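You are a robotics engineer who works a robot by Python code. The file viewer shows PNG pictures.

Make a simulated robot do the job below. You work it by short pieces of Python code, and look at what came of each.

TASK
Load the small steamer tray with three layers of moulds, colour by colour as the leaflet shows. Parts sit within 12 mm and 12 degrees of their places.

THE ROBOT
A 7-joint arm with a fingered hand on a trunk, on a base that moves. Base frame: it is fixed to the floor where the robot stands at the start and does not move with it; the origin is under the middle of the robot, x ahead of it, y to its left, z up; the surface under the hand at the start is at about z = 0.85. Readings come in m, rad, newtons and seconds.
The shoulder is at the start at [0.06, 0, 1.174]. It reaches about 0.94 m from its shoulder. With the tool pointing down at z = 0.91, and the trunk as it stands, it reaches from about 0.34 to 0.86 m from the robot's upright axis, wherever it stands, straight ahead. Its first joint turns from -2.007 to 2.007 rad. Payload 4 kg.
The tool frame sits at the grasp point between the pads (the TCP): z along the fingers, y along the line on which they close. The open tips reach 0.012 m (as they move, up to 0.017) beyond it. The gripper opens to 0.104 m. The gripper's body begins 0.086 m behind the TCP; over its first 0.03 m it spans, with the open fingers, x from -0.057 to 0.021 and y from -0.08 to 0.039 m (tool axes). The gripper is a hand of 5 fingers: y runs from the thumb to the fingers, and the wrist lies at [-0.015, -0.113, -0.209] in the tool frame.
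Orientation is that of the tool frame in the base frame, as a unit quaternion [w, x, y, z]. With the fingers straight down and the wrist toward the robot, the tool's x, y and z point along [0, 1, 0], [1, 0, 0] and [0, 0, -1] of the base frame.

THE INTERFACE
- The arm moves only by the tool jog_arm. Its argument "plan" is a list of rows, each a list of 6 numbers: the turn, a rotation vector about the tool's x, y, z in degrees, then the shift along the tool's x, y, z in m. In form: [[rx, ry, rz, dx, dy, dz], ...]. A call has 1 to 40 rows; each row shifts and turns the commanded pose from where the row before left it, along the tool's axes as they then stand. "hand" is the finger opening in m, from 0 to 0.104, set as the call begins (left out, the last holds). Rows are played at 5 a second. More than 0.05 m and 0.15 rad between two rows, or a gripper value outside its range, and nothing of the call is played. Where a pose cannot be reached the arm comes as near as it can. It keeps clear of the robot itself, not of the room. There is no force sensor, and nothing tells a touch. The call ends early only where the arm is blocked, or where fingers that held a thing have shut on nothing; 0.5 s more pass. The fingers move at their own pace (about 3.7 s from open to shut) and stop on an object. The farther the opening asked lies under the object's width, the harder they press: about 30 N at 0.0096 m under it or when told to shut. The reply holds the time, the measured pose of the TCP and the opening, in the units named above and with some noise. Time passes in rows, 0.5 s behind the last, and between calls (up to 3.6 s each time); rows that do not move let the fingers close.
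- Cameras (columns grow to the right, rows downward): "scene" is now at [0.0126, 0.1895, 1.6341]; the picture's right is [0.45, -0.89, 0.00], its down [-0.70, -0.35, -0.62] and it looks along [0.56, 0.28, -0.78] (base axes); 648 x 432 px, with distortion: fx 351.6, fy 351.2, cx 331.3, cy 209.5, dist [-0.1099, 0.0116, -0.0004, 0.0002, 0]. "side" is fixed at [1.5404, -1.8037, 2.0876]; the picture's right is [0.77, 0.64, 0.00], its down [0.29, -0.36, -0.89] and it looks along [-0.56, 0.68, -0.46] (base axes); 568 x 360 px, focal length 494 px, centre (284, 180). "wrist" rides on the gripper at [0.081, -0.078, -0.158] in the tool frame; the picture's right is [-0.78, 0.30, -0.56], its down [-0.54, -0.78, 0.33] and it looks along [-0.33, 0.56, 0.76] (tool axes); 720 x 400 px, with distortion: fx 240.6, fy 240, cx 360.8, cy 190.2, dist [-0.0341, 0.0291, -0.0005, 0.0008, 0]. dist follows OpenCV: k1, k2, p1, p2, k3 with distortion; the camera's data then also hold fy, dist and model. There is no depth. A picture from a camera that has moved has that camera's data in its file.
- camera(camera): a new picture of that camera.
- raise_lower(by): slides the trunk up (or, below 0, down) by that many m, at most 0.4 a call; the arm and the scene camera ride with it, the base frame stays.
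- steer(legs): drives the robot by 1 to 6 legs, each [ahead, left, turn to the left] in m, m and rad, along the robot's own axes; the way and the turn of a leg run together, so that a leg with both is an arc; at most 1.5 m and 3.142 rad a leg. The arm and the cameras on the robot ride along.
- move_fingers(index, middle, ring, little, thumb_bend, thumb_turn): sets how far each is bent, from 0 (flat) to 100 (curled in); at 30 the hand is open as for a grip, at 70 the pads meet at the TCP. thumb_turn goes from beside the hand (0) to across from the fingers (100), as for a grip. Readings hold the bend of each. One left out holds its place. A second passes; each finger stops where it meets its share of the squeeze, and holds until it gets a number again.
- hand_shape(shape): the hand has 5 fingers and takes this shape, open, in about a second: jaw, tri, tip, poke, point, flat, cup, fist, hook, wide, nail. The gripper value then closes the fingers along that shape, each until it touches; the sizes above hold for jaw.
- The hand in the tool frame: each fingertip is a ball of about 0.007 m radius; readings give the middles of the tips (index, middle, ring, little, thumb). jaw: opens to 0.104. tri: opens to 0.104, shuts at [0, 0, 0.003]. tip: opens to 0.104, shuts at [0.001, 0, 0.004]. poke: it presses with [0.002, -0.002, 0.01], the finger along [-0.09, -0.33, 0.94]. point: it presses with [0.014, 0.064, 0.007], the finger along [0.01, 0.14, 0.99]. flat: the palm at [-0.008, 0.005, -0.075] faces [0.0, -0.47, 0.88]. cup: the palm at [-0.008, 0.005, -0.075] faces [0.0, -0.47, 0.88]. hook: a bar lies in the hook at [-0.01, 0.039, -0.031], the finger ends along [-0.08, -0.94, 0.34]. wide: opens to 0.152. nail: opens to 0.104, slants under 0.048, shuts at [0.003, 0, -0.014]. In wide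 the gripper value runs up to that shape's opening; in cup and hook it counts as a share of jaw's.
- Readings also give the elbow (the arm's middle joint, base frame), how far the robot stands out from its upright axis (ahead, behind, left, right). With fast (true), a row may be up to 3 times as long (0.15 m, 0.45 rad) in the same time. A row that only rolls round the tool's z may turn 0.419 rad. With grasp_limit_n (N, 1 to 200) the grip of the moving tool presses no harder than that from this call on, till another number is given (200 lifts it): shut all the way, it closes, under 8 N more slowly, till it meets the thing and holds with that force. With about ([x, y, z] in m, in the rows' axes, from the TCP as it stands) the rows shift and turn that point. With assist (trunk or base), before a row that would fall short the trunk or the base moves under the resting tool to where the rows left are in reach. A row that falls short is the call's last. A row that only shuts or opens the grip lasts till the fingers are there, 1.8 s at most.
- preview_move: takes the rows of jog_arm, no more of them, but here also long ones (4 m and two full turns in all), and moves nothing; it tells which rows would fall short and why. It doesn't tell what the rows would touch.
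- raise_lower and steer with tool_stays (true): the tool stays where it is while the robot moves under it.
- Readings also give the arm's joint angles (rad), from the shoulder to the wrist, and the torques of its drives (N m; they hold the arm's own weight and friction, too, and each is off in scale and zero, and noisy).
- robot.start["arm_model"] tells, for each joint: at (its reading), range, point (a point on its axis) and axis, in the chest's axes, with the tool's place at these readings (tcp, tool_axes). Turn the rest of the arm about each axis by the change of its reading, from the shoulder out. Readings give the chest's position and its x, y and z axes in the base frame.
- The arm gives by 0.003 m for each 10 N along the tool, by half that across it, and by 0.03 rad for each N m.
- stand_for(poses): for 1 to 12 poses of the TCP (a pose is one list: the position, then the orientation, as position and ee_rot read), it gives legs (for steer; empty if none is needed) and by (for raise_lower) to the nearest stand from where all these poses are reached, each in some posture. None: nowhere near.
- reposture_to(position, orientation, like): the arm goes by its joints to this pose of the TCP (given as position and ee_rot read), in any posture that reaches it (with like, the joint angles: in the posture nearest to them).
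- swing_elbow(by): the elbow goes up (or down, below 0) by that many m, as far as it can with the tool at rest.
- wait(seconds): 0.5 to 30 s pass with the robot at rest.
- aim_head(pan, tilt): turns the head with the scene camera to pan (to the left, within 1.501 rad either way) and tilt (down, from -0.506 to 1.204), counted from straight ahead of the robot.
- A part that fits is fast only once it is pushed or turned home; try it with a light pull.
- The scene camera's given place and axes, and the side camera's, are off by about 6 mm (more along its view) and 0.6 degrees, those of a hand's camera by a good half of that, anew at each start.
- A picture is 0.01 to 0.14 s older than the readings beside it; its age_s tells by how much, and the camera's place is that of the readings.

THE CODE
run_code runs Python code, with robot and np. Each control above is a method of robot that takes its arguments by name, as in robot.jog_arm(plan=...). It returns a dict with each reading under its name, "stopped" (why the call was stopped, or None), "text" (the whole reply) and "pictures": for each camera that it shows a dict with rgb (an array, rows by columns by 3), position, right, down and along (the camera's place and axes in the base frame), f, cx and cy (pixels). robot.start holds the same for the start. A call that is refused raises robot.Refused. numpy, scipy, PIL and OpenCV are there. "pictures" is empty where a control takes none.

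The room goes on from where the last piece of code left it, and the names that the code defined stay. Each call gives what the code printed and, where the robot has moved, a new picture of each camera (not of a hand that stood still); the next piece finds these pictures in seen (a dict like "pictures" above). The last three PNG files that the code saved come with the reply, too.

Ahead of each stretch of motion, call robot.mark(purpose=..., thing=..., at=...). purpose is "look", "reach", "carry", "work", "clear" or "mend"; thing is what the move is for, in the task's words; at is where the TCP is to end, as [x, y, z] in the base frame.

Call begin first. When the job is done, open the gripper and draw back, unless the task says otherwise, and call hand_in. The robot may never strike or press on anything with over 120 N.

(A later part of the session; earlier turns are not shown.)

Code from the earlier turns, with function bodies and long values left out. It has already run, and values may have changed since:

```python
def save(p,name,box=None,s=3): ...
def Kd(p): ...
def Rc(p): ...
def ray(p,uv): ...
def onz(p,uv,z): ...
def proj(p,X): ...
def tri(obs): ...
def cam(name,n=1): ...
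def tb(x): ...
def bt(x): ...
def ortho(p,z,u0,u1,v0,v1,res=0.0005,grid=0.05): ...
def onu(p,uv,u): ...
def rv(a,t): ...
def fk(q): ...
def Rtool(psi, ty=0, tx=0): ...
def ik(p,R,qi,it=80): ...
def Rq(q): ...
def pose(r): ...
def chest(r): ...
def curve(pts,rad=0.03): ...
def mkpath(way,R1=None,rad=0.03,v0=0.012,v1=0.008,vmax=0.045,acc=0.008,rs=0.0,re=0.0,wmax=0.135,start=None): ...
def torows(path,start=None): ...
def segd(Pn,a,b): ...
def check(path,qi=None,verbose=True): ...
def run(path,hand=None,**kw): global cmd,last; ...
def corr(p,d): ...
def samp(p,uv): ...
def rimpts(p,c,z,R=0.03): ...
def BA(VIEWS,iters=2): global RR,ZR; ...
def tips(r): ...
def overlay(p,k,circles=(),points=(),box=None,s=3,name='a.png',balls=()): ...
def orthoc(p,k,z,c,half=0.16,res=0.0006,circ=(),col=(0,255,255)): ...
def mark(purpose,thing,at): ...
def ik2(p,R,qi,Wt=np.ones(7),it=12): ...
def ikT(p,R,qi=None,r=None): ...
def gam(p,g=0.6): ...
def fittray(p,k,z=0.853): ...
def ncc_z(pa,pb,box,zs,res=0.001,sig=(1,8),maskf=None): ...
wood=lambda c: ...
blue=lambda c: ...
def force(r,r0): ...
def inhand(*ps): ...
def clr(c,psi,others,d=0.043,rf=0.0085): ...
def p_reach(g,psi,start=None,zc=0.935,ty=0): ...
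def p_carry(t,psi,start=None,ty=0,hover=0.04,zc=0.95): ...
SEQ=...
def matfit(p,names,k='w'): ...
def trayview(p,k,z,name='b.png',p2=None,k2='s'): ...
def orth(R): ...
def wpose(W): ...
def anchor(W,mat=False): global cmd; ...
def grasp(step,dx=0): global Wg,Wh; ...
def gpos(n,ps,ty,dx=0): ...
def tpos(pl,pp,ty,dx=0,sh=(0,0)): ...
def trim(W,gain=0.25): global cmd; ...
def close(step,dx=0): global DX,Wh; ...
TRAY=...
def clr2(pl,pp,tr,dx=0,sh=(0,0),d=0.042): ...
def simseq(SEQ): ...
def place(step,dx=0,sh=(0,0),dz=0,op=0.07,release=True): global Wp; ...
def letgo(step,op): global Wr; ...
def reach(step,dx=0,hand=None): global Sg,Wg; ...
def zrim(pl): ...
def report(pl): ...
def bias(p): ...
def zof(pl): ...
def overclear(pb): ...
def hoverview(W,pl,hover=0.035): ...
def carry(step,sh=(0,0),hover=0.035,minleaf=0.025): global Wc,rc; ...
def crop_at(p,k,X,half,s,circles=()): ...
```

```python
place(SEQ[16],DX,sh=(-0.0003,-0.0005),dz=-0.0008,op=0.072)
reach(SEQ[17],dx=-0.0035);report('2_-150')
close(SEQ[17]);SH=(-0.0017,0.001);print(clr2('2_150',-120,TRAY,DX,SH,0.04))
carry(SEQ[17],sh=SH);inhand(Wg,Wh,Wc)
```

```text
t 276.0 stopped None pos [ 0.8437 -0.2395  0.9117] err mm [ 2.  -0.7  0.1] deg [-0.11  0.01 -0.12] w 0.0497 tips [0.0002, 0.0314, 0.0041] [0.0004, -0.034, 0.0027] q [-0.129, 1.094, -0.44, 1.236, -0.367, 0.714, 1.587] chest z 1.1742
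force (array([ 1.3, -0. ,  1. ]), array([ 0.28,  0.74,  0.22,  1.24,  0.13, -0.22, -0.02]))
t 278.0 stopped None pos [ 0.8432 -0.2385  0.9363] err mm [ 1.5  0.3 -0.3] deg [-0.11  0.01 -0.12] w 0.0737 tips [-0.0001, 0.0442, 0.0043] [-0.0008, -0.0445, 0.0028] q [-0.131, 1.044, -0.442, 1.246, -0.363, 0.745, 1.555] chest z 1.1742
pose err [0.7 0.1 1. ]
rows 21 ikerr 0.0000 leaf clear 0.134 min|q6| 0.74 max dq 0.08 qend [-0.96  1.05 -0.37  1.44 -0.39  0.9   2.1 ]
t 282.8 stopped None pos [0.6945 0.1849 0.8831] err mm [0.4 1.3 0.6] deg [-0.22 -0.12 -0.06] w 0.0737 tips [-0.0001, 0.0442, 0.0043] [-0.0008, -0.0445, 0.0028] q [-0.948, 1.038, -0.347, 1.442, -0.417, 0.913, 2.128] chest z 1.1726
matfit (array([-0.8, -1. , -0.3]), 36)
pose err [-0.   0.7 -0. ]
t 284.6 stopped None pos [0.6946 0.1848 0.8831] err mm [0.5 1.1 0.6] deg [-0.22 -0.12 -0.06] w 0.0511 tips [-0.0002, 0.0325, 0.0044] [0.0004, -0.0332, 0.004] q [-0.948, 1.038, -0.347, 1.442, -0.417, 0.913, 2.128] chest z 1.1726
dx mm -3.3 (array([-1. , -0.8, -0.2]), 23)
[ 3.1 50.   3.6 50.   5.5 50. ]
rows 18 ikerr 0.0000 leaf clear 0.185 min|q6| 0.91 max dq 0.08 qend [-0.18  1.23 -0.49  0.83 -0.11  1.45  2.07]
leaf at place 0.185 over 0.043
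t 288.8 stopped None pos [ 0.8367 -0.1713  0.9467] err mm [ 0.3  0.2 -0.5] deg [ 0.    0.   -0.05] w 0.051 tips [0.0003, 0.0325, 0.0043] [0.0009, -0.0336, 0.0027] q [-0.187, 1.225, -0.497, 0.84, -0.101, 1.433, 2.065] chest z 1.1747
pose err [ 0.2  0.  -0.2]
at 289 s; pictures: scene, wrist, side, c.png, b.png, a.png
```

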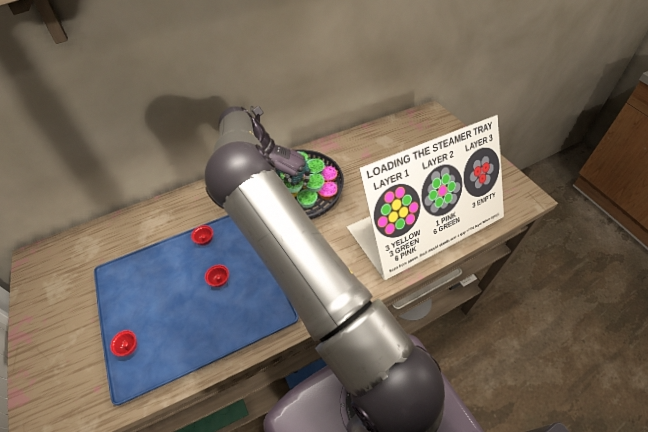

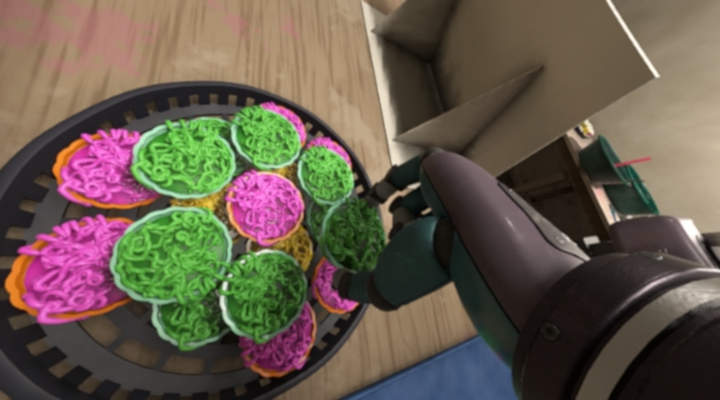

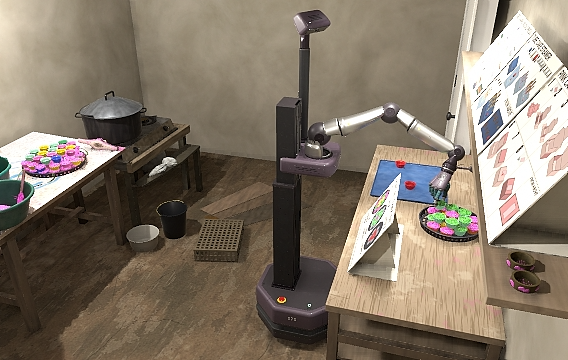

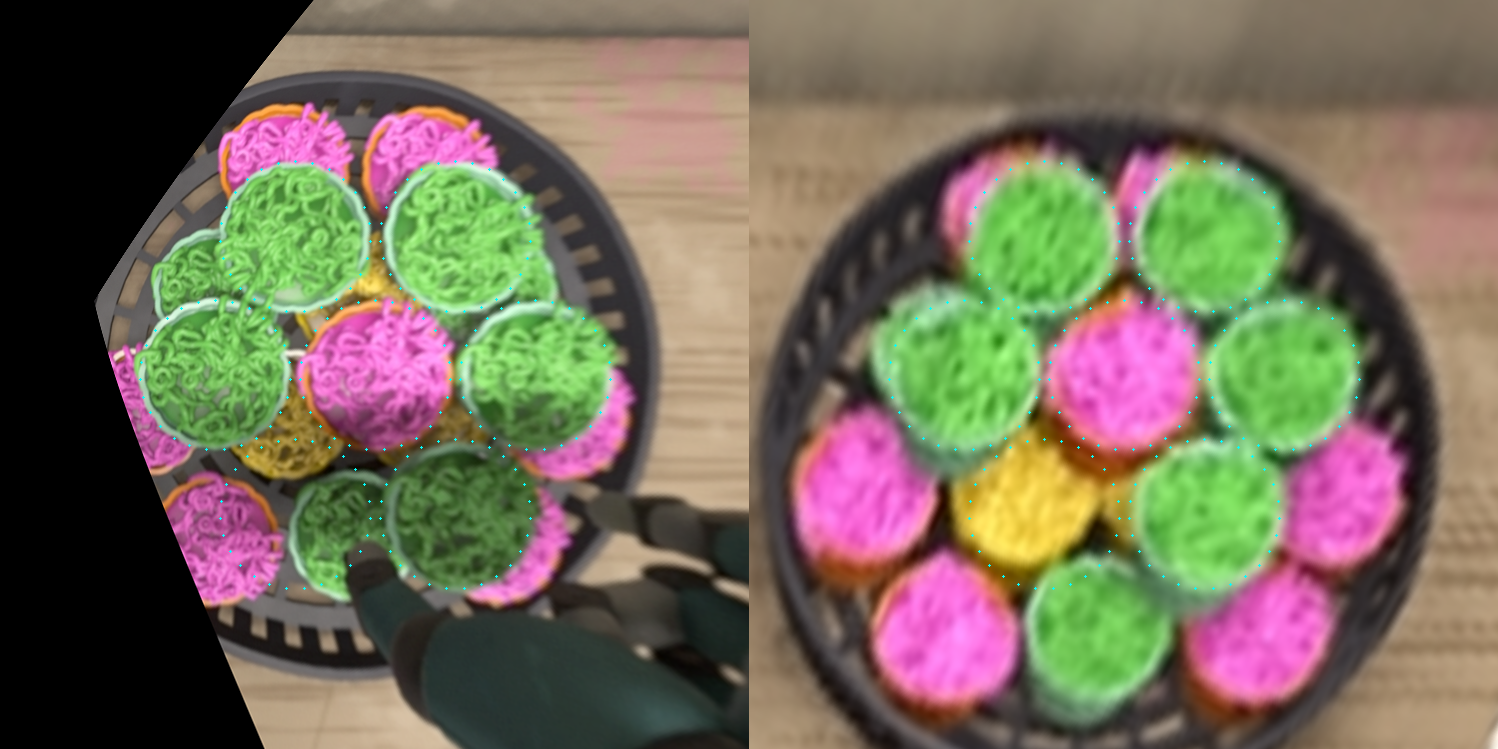

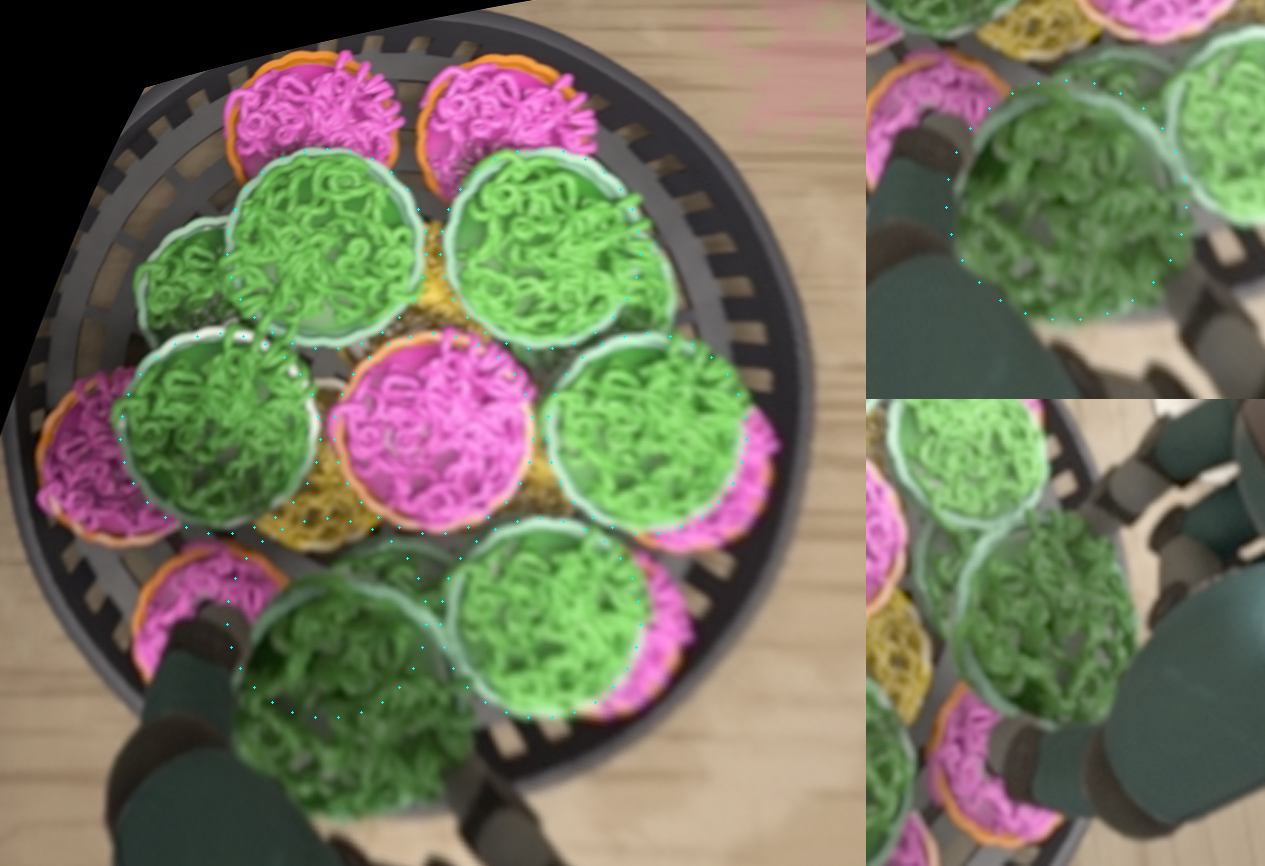

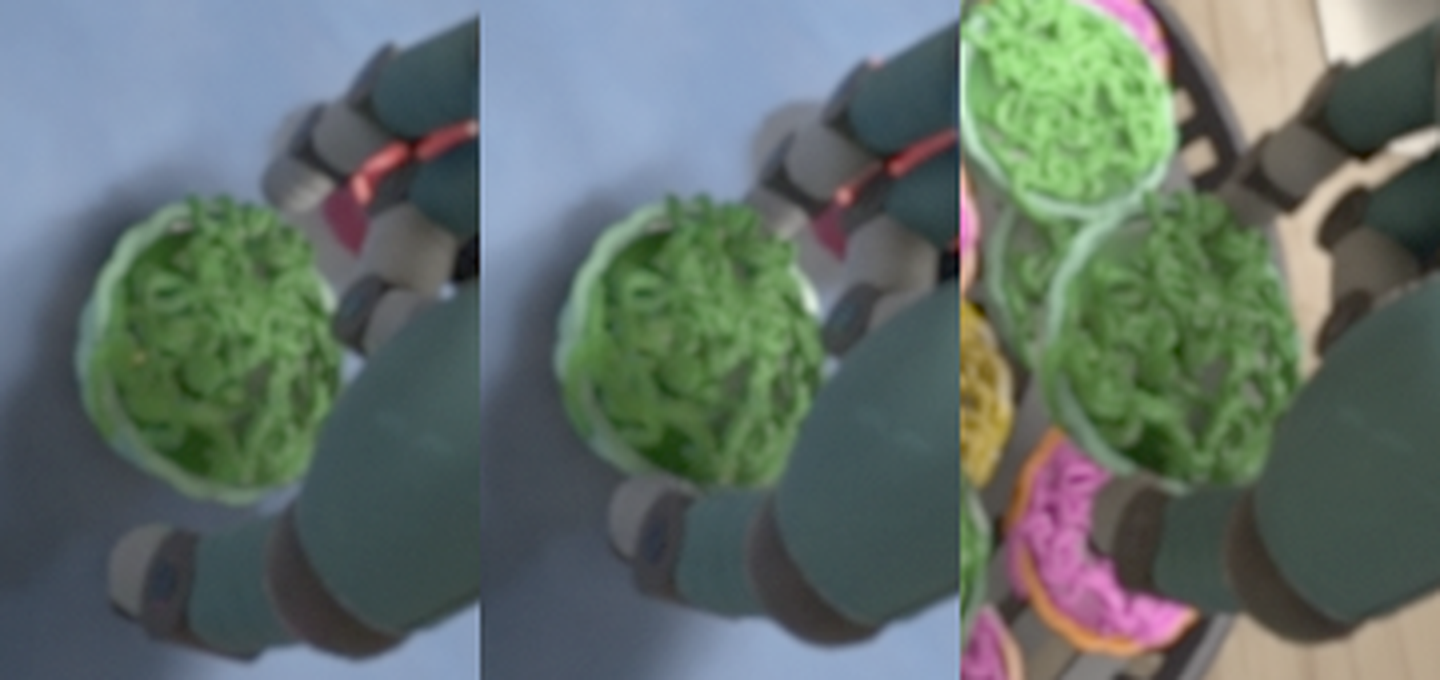

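```python
place(SEQ[17],DX,sh=(-0.0015,0.002),dz=0.0,op=0.064)
reach(SEQ[18],hand=0.073);report('2_150')
```

```text
t 290.2 stopped None pos [ 0.837  -0.1702  0.9129] err mm [0.5 0.3 0.7] deg [-0.05 -0.1   0.06] w 0.051 tips [0.0003, 0.0325, 0.0043] [0.0004, -0.0349, 0.0037] q [-0.185, 1.286, -0.49, 0.822, -0.091, 1.398, 2.091] chest z 1.1748
force (array([ 0.9, -0.6,  0.4]), array([-0.34,  0.27,  0.3 ,  0.74,  0.18, -0.2 ,  0.06]))
t 292.2 stopped None pos [ 0.8384 -0.1708  0.9372] err mm [ 1.9 -0.3 -0. ] deg [-0.05 -0.1   0.06] w 0.067 tips [-0.0001, 0.0388, 0.004] [-0.0003, -0.0404, 0.0026] q [-0.187, 1.248, -0.497, 0.826, -0.096, 1.428, 2.072] chest z 1.1747
pose err [ 2.2 -0.1 -0.1]
rows 17 ikerr 0.0000 leaf clear 0.189 min|q6| 1.02 max dq 0.10 qend [-0.84  1.05 -0.4   1.46 -0.25  1.02  2.24]
t 296.0 stopped None pos [0.6971 0.1017 0.8842] err mm [ 1.5 -1.8  1.5] deg [-0.26 -0.19 -0.02] w 0.0757 tips [0.0008, 0.0437, 0.0044] [0.0, -0.0441, 0.0028] q [-0.838, 1.042, -0.405, 1.459, -0.257, 1.018, 2.234] chest z 1.1737
matfit (array([ 0.4, -0.7, -0.8]), 53)
pose err [ 1.2 -1.7  1.3]
at 296 s; pictures: scene, wrist, side, c.png, a.png
```

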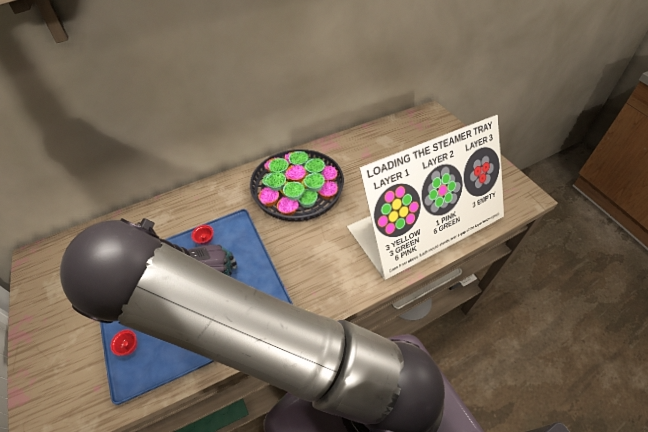

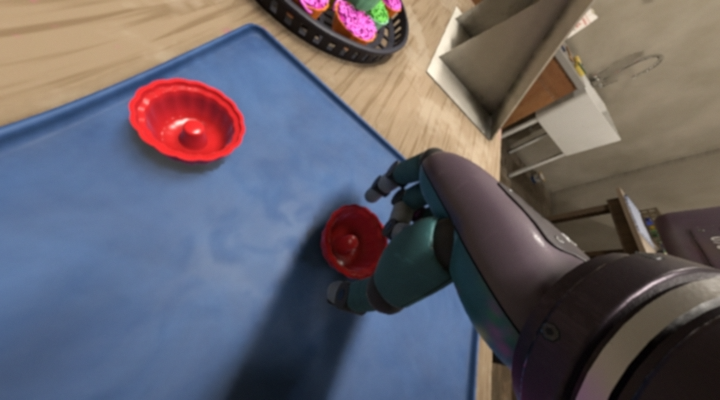

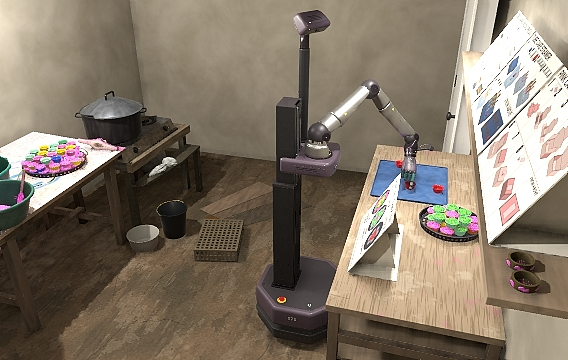

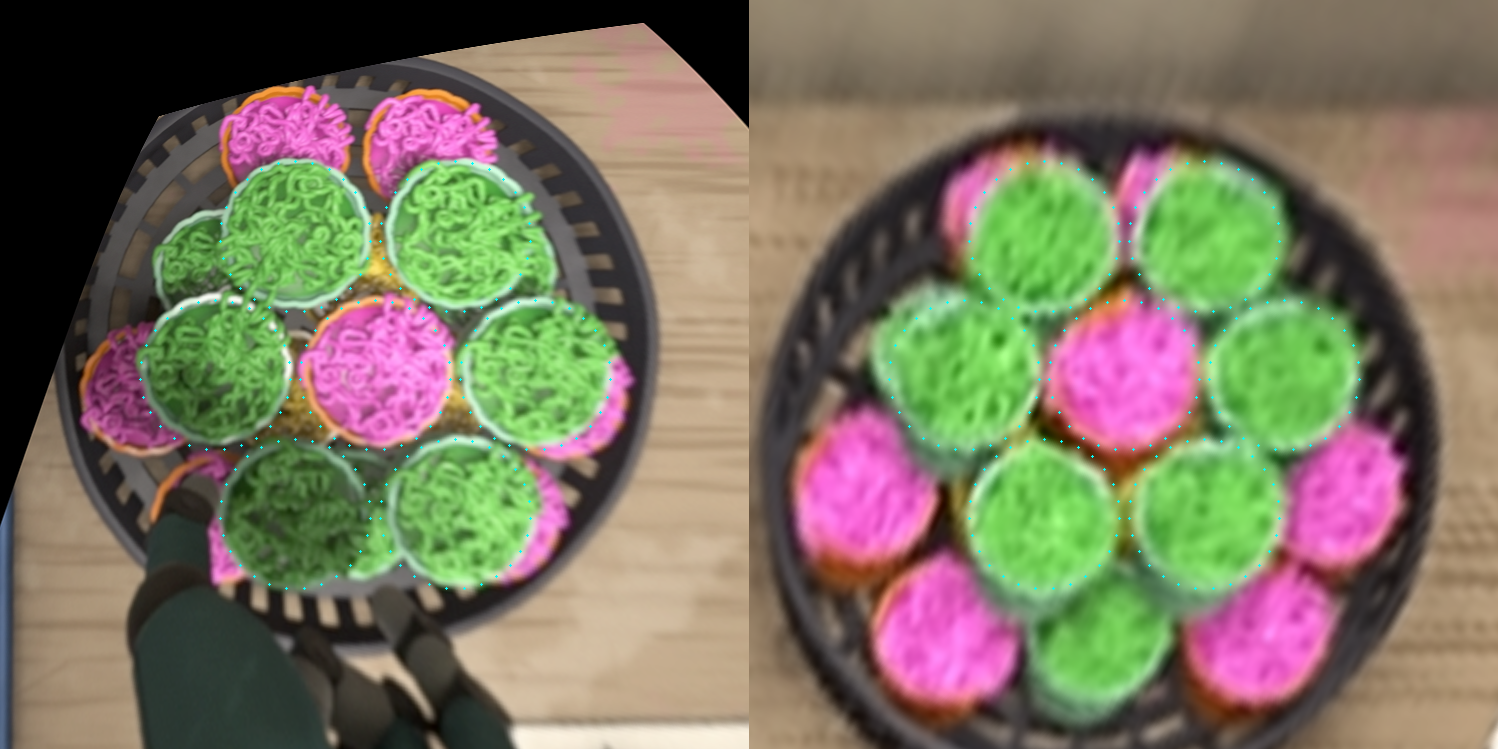

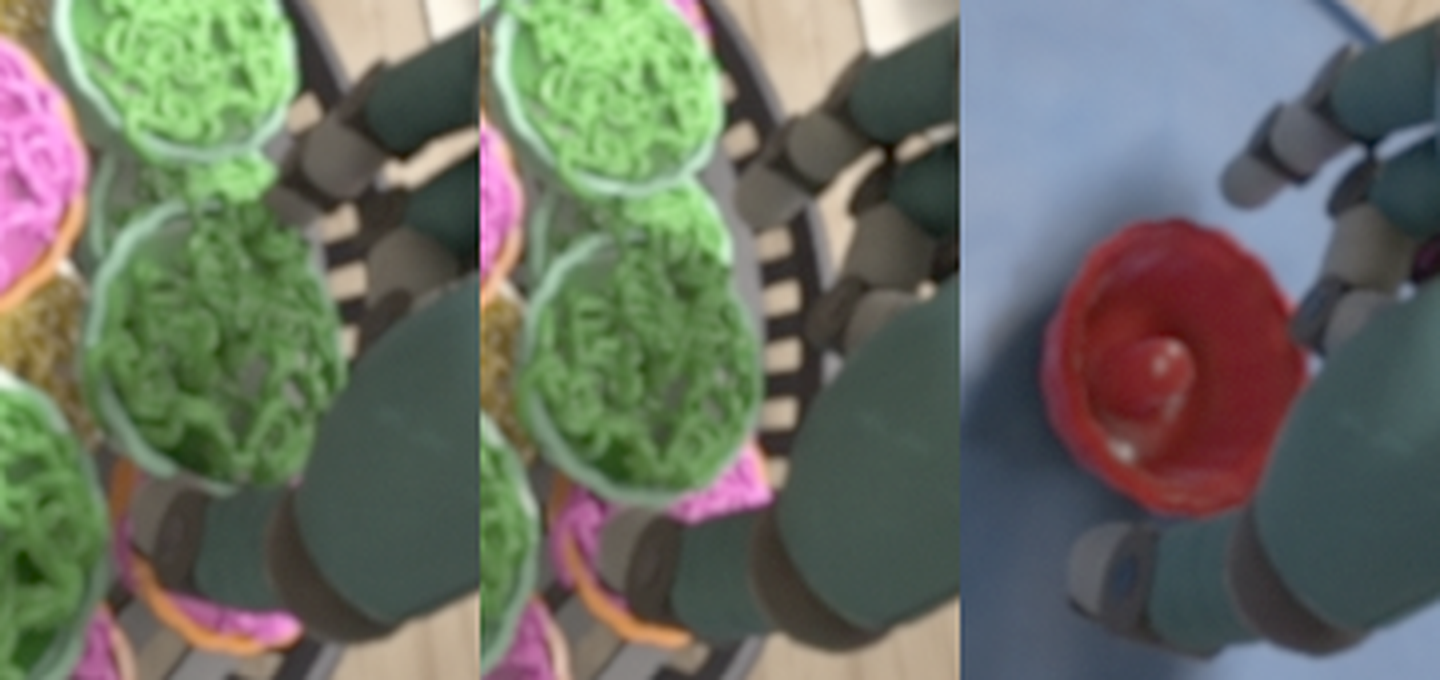

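```python
close(SEQ[18]);carry(SEQ[18],sh=(0.0,-0.001));inhand(Wg,Wh,Wc)
```

```text
t 298.0 stopped None pos [0.6971 0.1018 0.8842] err mm [ 1.3 -1.4  1.3] deg [-0.26 -0.19 -0.02] w 0.0501 tips [-0.0004, 0.0329, 0.0047] [0.0, -0.0329, 0.0036] q [-0.838, 1.042, -0.405, 1.459, -0.255, 1.018, 2.234] chest z 1.1737
dx mm 0.6 (array([ 0.5, -1.1, -0.7]), 37)
rows 19 ikerr 0.0000 leaf clear 0.176 min|q6| 0.88 max dq 0.09 qend [-0.03  1.13 -0.36  0.9  -0.33  0.89  1.33]
leaf at place 0.162 over 0.043
t 302.4 stopped None pos [ 0.9178 -0.2397  0.9758] err mm [ 1.  -0.7 -1.6] deg [-0.23  0.12  0.03] w 0.0502 tips [-0.0004, 0.0329, 0.0047] [0.0, -0.0329, 0.0036] q [-0.033, 1.117, -0.356, 0.916, -0.347, 0.878, 1.34] chest z 1.1754
pose err [ 1.7 -0.1 -0.4]
at 302 s; pictures: scene, wrist, side, b.png, a.png
```

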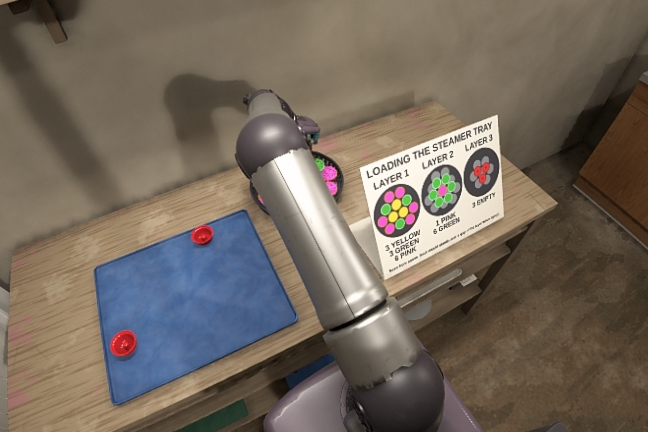

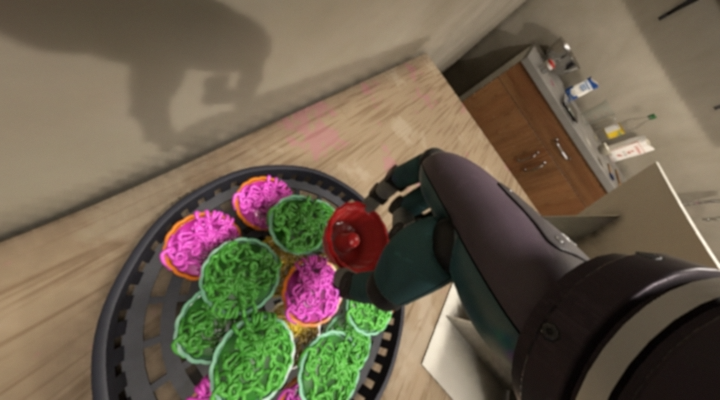

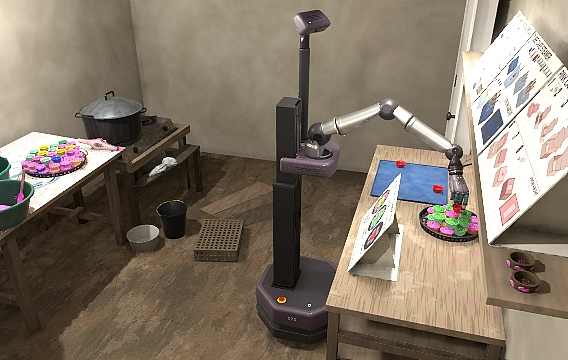

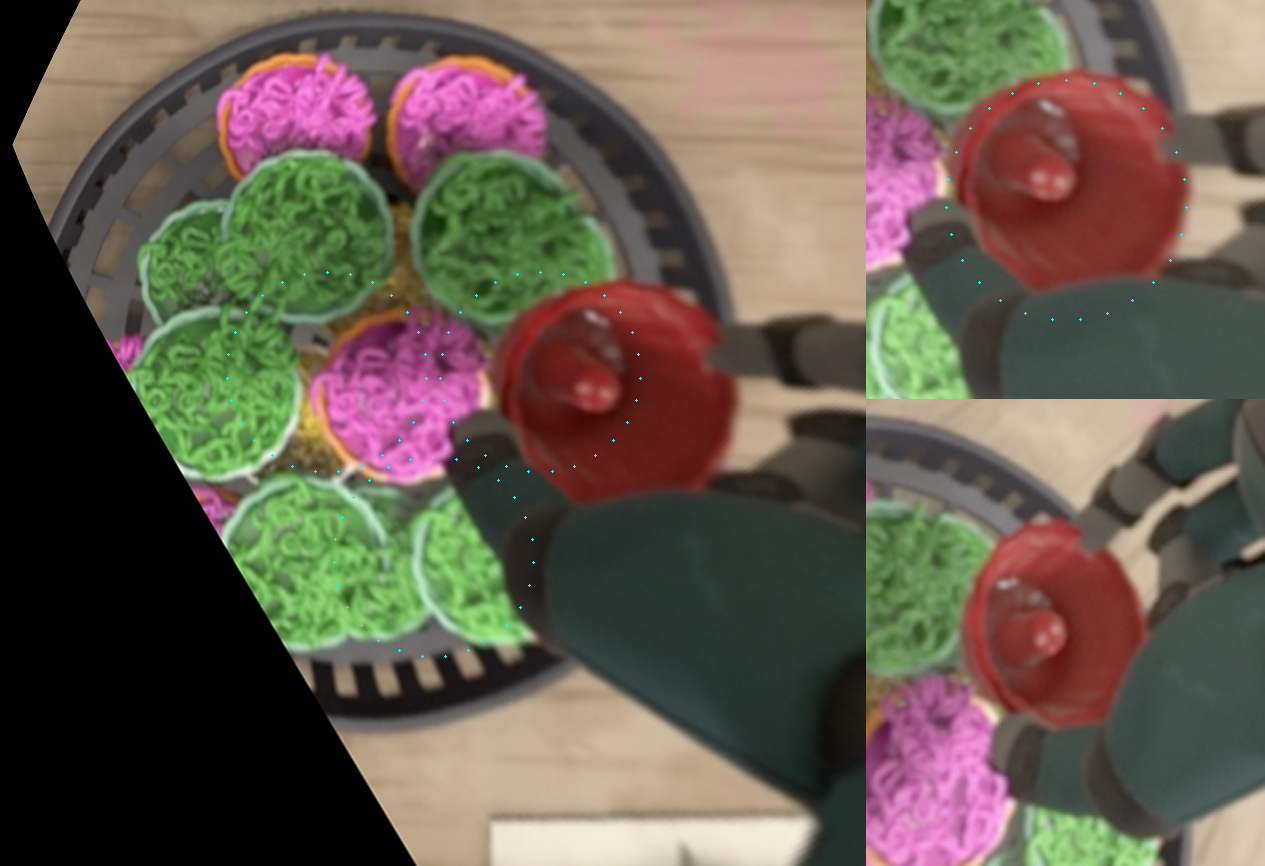

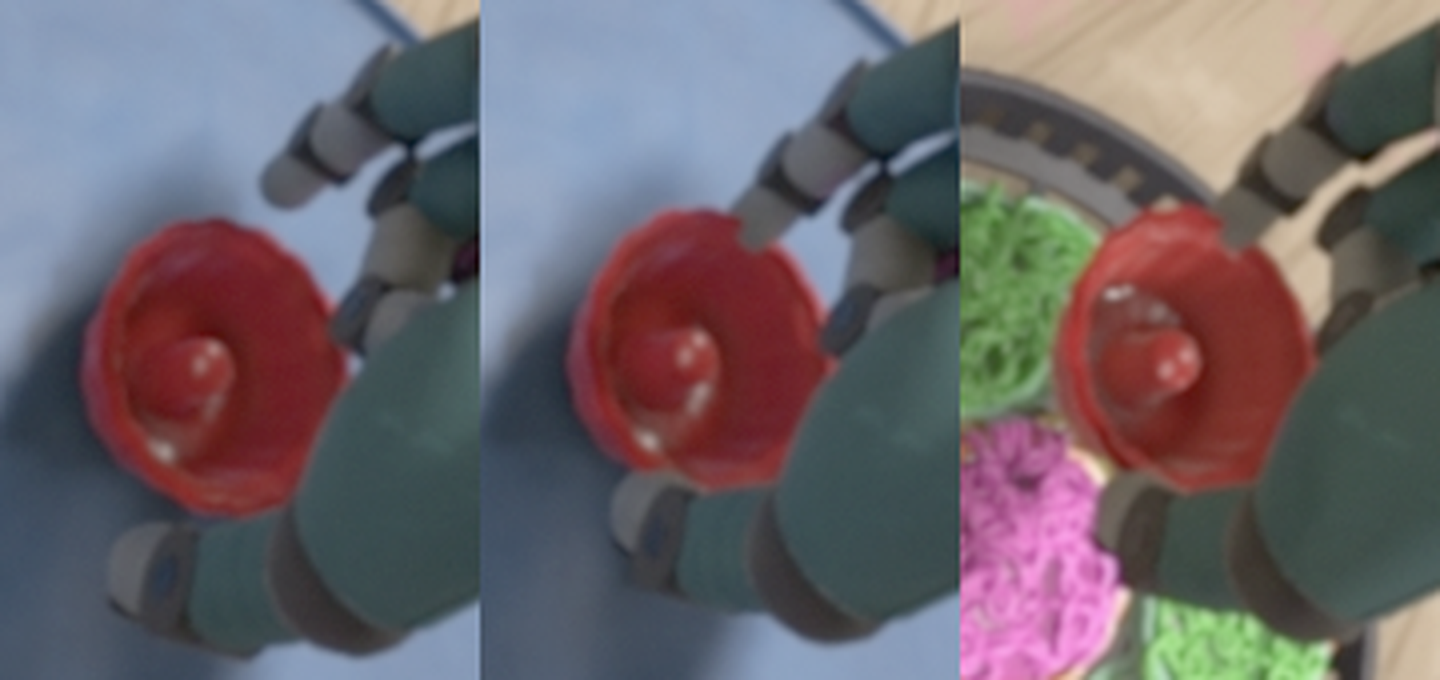

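```python
place(SEQ[18],DX,sh=(-0.0015,-0.0007),dz=0.0008,op=0.072)
reach(SEQ[19]);report('3_-60')
close(SEQ[19]);carry(SEQ[19],sh=(-0.0015,-0.0005));inhand(Wg,Wh,Wc)
```

```text
t 303.7 stopped None pos [ 0.9157 -0.2387  0.9449] err mm [0.4 0.  1.7] deg [-0.23  0.12  0.03] w 0.0498 tips [-0.0004, 0.0329, 0.0047] [0.0, -0.0329, 0.0036] q [-0.042, 1.166, -0.368, 0.93, -0.349, 0.827, 1.377] chest z 1.1755
force (array([ 3. , -1.4, -0.5]), array([-0.45,  0.19,  0.31,  1.29,  0.12,  0.17,  0.  ]))
t 305.6 stopped None pos [ 0.913  -0.239   0.9675] err mm [-2.4 -0.3 -0.7] deg [-0.11  0.   -0.22] w 0.0735 tips [0.0002, 0.0423, 0.0041] [0.0008, -0.0436, 0.0038] q [-0.044, 1.122, -0.367, 0.942, -0.346, 0.853, 1.354] chest z 1.1754
pose err [-2.5  0.1  0.9]
rows 19 ikerr 0.0000 leaf clear 0.179 min|q6| 0.85 max dq 0.07 qend [-0.63  1.25 -0.37  0.97 -0.32  1.09  1.92]
t 310.3 stopped None pos [0.8367 0.1034 0.8815] err mm [ 0.4  0.6 -1.2] deg [ 0.11 -0.12 -0.18] w 0.0735 tips [0.0002, 0.0423, 0.0041] [0.0008, -0.0436, 0.0038] q [-0.632, 1.243, -0.382, 0.984, -0.311, 1.079, 1.918] chest z 1.1754
matfit (array([-0.3,  0.5, -0.1]), 16)
pose err [ 0.1  0.6 -0.6]
t 312.4 stopped None pos [0.8379 0.1033 0.8818] err mm [ 1.6  0.4 -0.8] deg [ 0.11 -0.12 -0.18] w 0.0479 tips [-0.0004, 0.0308, 0.0035] [0.0008, -0.0328, 0.0028] q [-0.632, 1.243, -0.382, 0.986, -0.311, 1.077, 1.916] chest z 1.1754
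dx mm 0.5 None
rows 16 ikerr 0.0000 leaf clear 0.160 min|q6| 0.85 max dq 0.06 qend [-0.18  1.01 -0.44  1.18 -0.34  0.85  1.52]
leaf at place 0.16 over 0.044
t 316.2 stopped None pos [ 0.8598 -0.2071  0.9771] err mm [ 0.2 -0.4 -0.2] deg [ 0.1  -0.12  0.32] w 0.0479 tips [-0.0004, 0.0308, 0.0035] [0.0008, -0.0328, 0.0028] q [-0.168, 0.993, -0.428, 1.19, -0.356, 0.848, 1.527] chest z 1.1731
pose err [-0.2 -1.1  1. ]
at 316 s; pictures: scene, wrist, side, c.png, b.png, a.png
```

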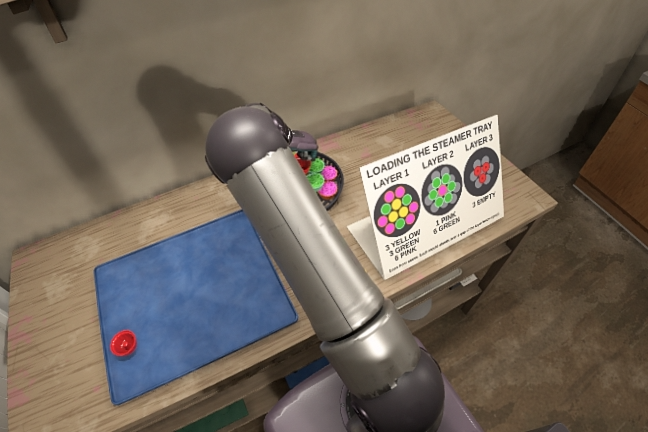

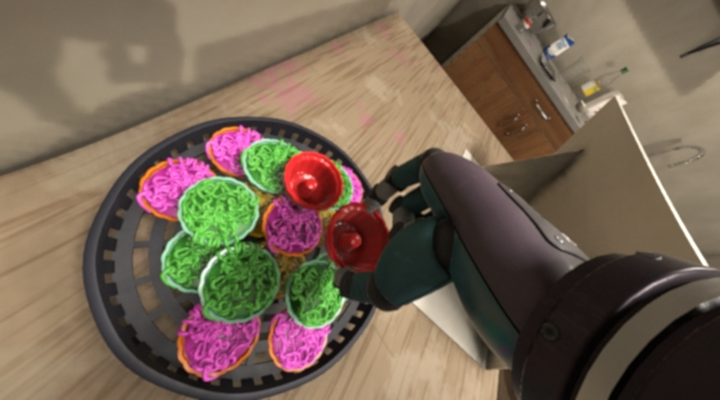

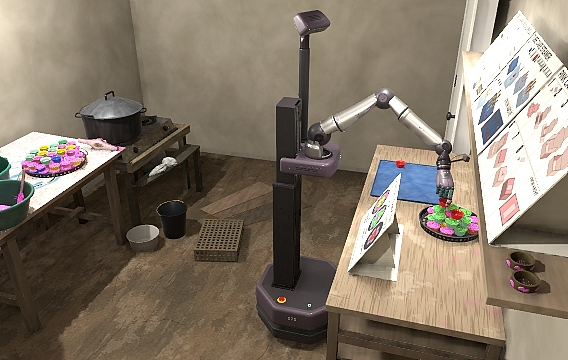

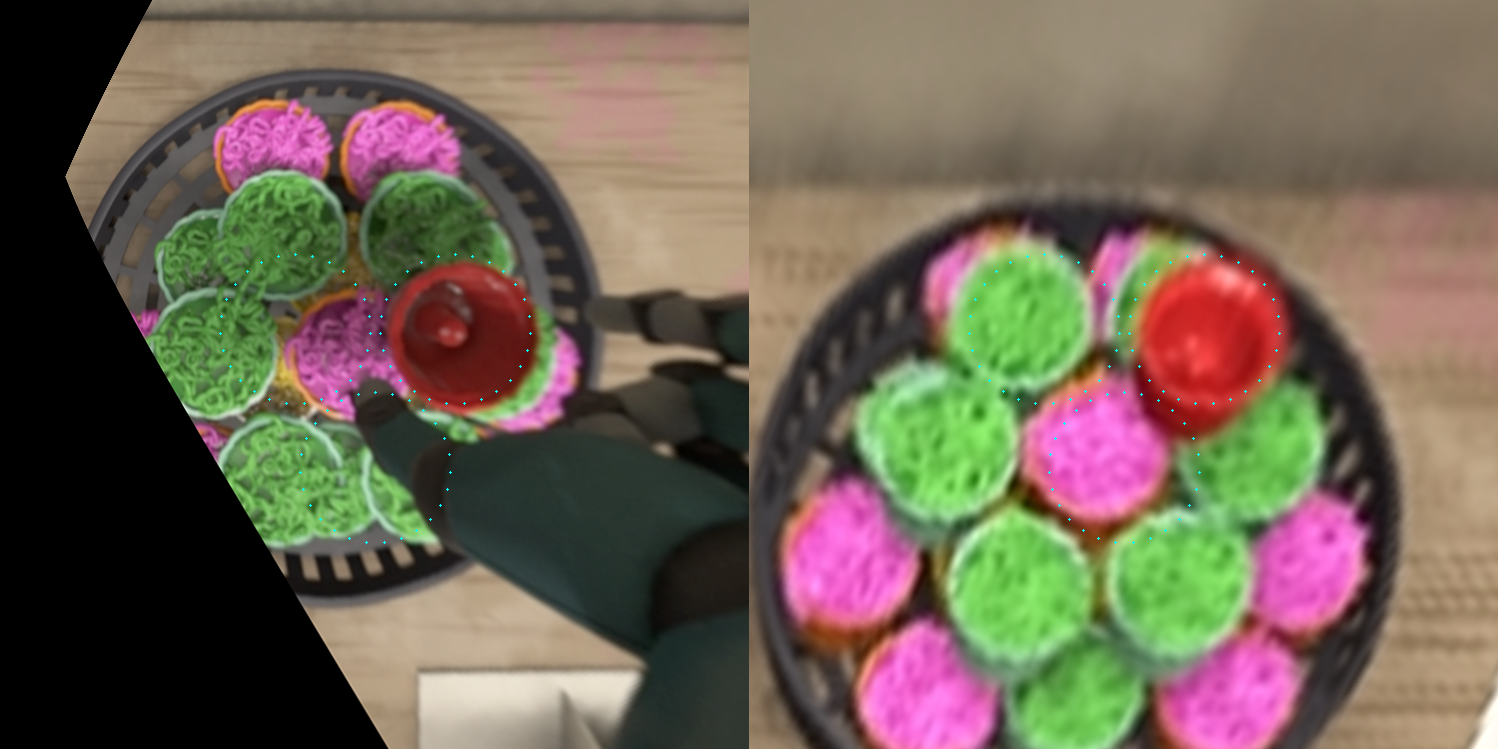

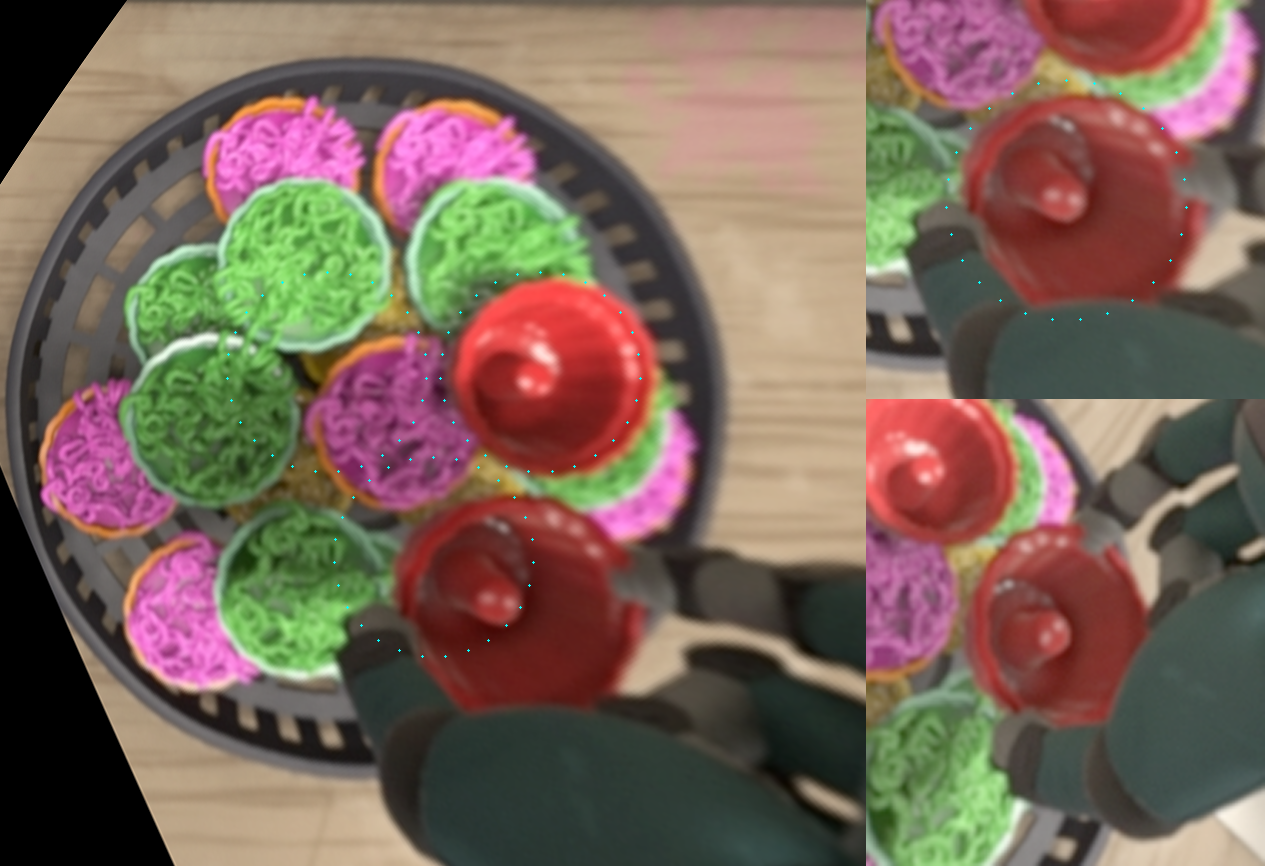

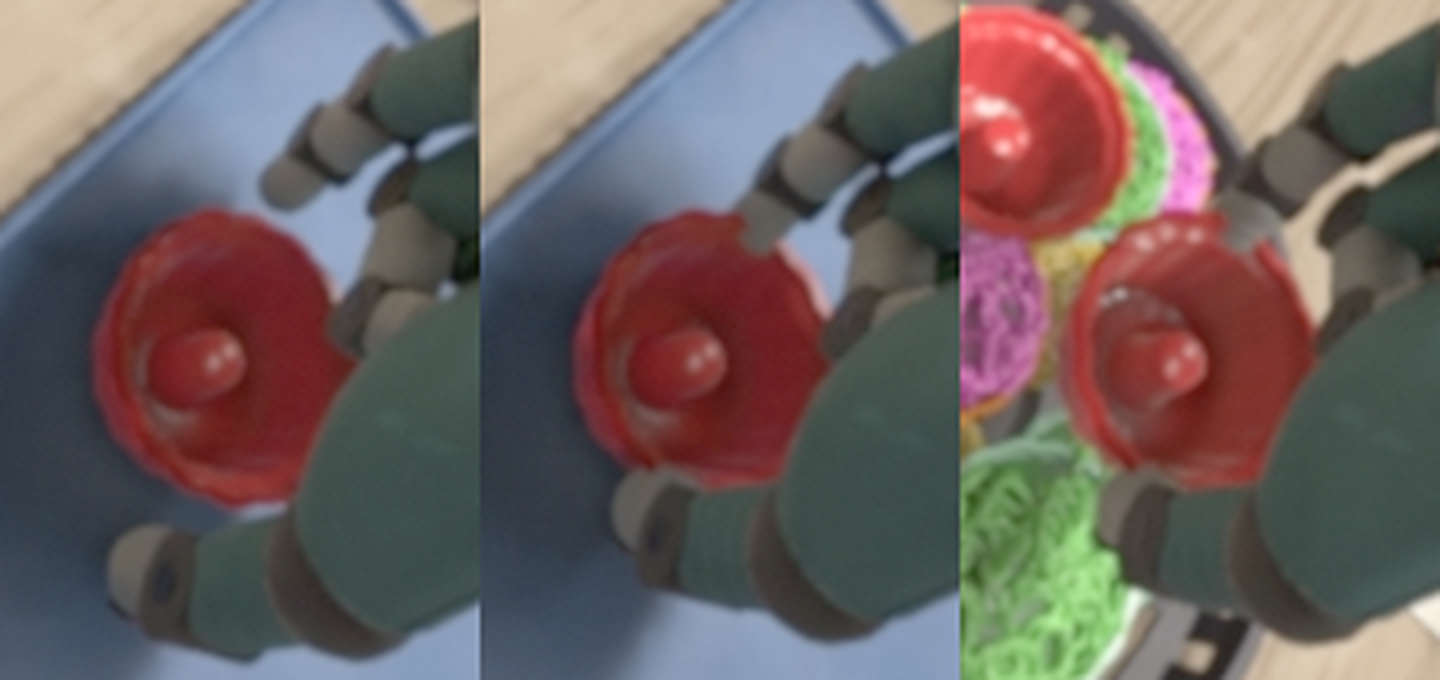

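```python
place(SEQ[19],DX,sh=(0.0,0.0025),dz=0.0,op=0.072)
reach(SEQ[20]);report('3_180')
close(SEQ[20]);carry(SEQ[20],sh=(0.0,0.001));inhand(Wg,Wh,Wc)
```

```text
t 317.8 stopped None pos [ 0.8601 -0.2042  0.9424] err mm [-1.  -0.5  0.1] deg [0.   0.   0.32] w 0.0479 tips [-0.0004, 0.0308, 0.0035] [0.0008, -0.0328, 0.0028] q [-0.176, 1.059, -0.433, 1.187, -0.353, 0.803, 1.567] chest z 1.1731
force (array([0.6, 0.2, 0.2]), array([ 0.76,  0.07,  0.51,  0.3 ,  0.21,  0.23, -0.09]))
t 320.1 stopped None pos [ 0.8601 -0.2047  0.9673] err mm [-1. -1. -0.] deg [-0.01 -0.11  0.07] w 0.0717 tips [-0.0001, 0.0438, 0.0043] [0.0002, -0.0447, 0.003] q [-0.176, 1.014, -0.435, 1.19, -0.349, 0.834, 1.538] chest z 1.1731
pose err [-1.4 -1.6  0.1]
rows 25 ikerr 0.0000 leaf clear 0.163 min|q6| 0.83 max dq 0.09 qend [-1.17  1.13 -0.28  1.2  -0.43  1.04  2.09]
t 325.4 stopped None pos [0.628  0.3507 0.8832] err mm [0.3 1.  1. ] deg [ 0.04 -0.23 -0.26] w 0.0717 tips [-0.0001, 0.0438, 0.0043] [0.0002, -0.0447, 0.003] q [-1.173, 1.127, -0.284, 1.21, -0.431, 1.035, 2.089] chest z 1.1744
matfit (array([-1.7,  0.6, -0.1]), 16)
pose err [-0.3  0.6  0.4]
t 327.3 stopped None pos [0.6281 0.3506 0.8833] err mm [0.4 0.8 1. ] deg [ 0.04 -0.23 -0.26] w 0.0492 tips [0.0, 0.0305, 0.0036] [0.0002, -0.0357, 0.0036] q [-1.173, 1.127, -0.284, 1.21, -0.431, 1.035, 2.089] chest z 1.1744
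dx mm 0.0 None
rows 23 ikerr 0.0000 leaf clear 0.169 min|q6| 0.48 max dq 0.10 qend [ 0.03  0.96 -0.13  1.19 -0.48  0.48  0.92]
leaf at place 0.156 over 0.043
t 332.5 stopped None pos [ 0.9173 -0.1743  0.978 ] err mm [ 0.3 -1.6  0.8] deg [ 0.25 -0.05 -0.42] w 0.0489 tips [0.0, 0.0305, 0.0036] [-0.0002, -0.034, 0.0031] q [0.024, 0.951, -0.138, 1.204, -0.469, 0.468, 0.922] chest z 1.1749
pose err [ 0.6 -0.9  0.9]
at 333 s; pictures: scene, wrist, side, c.png, b.png, a.png
```

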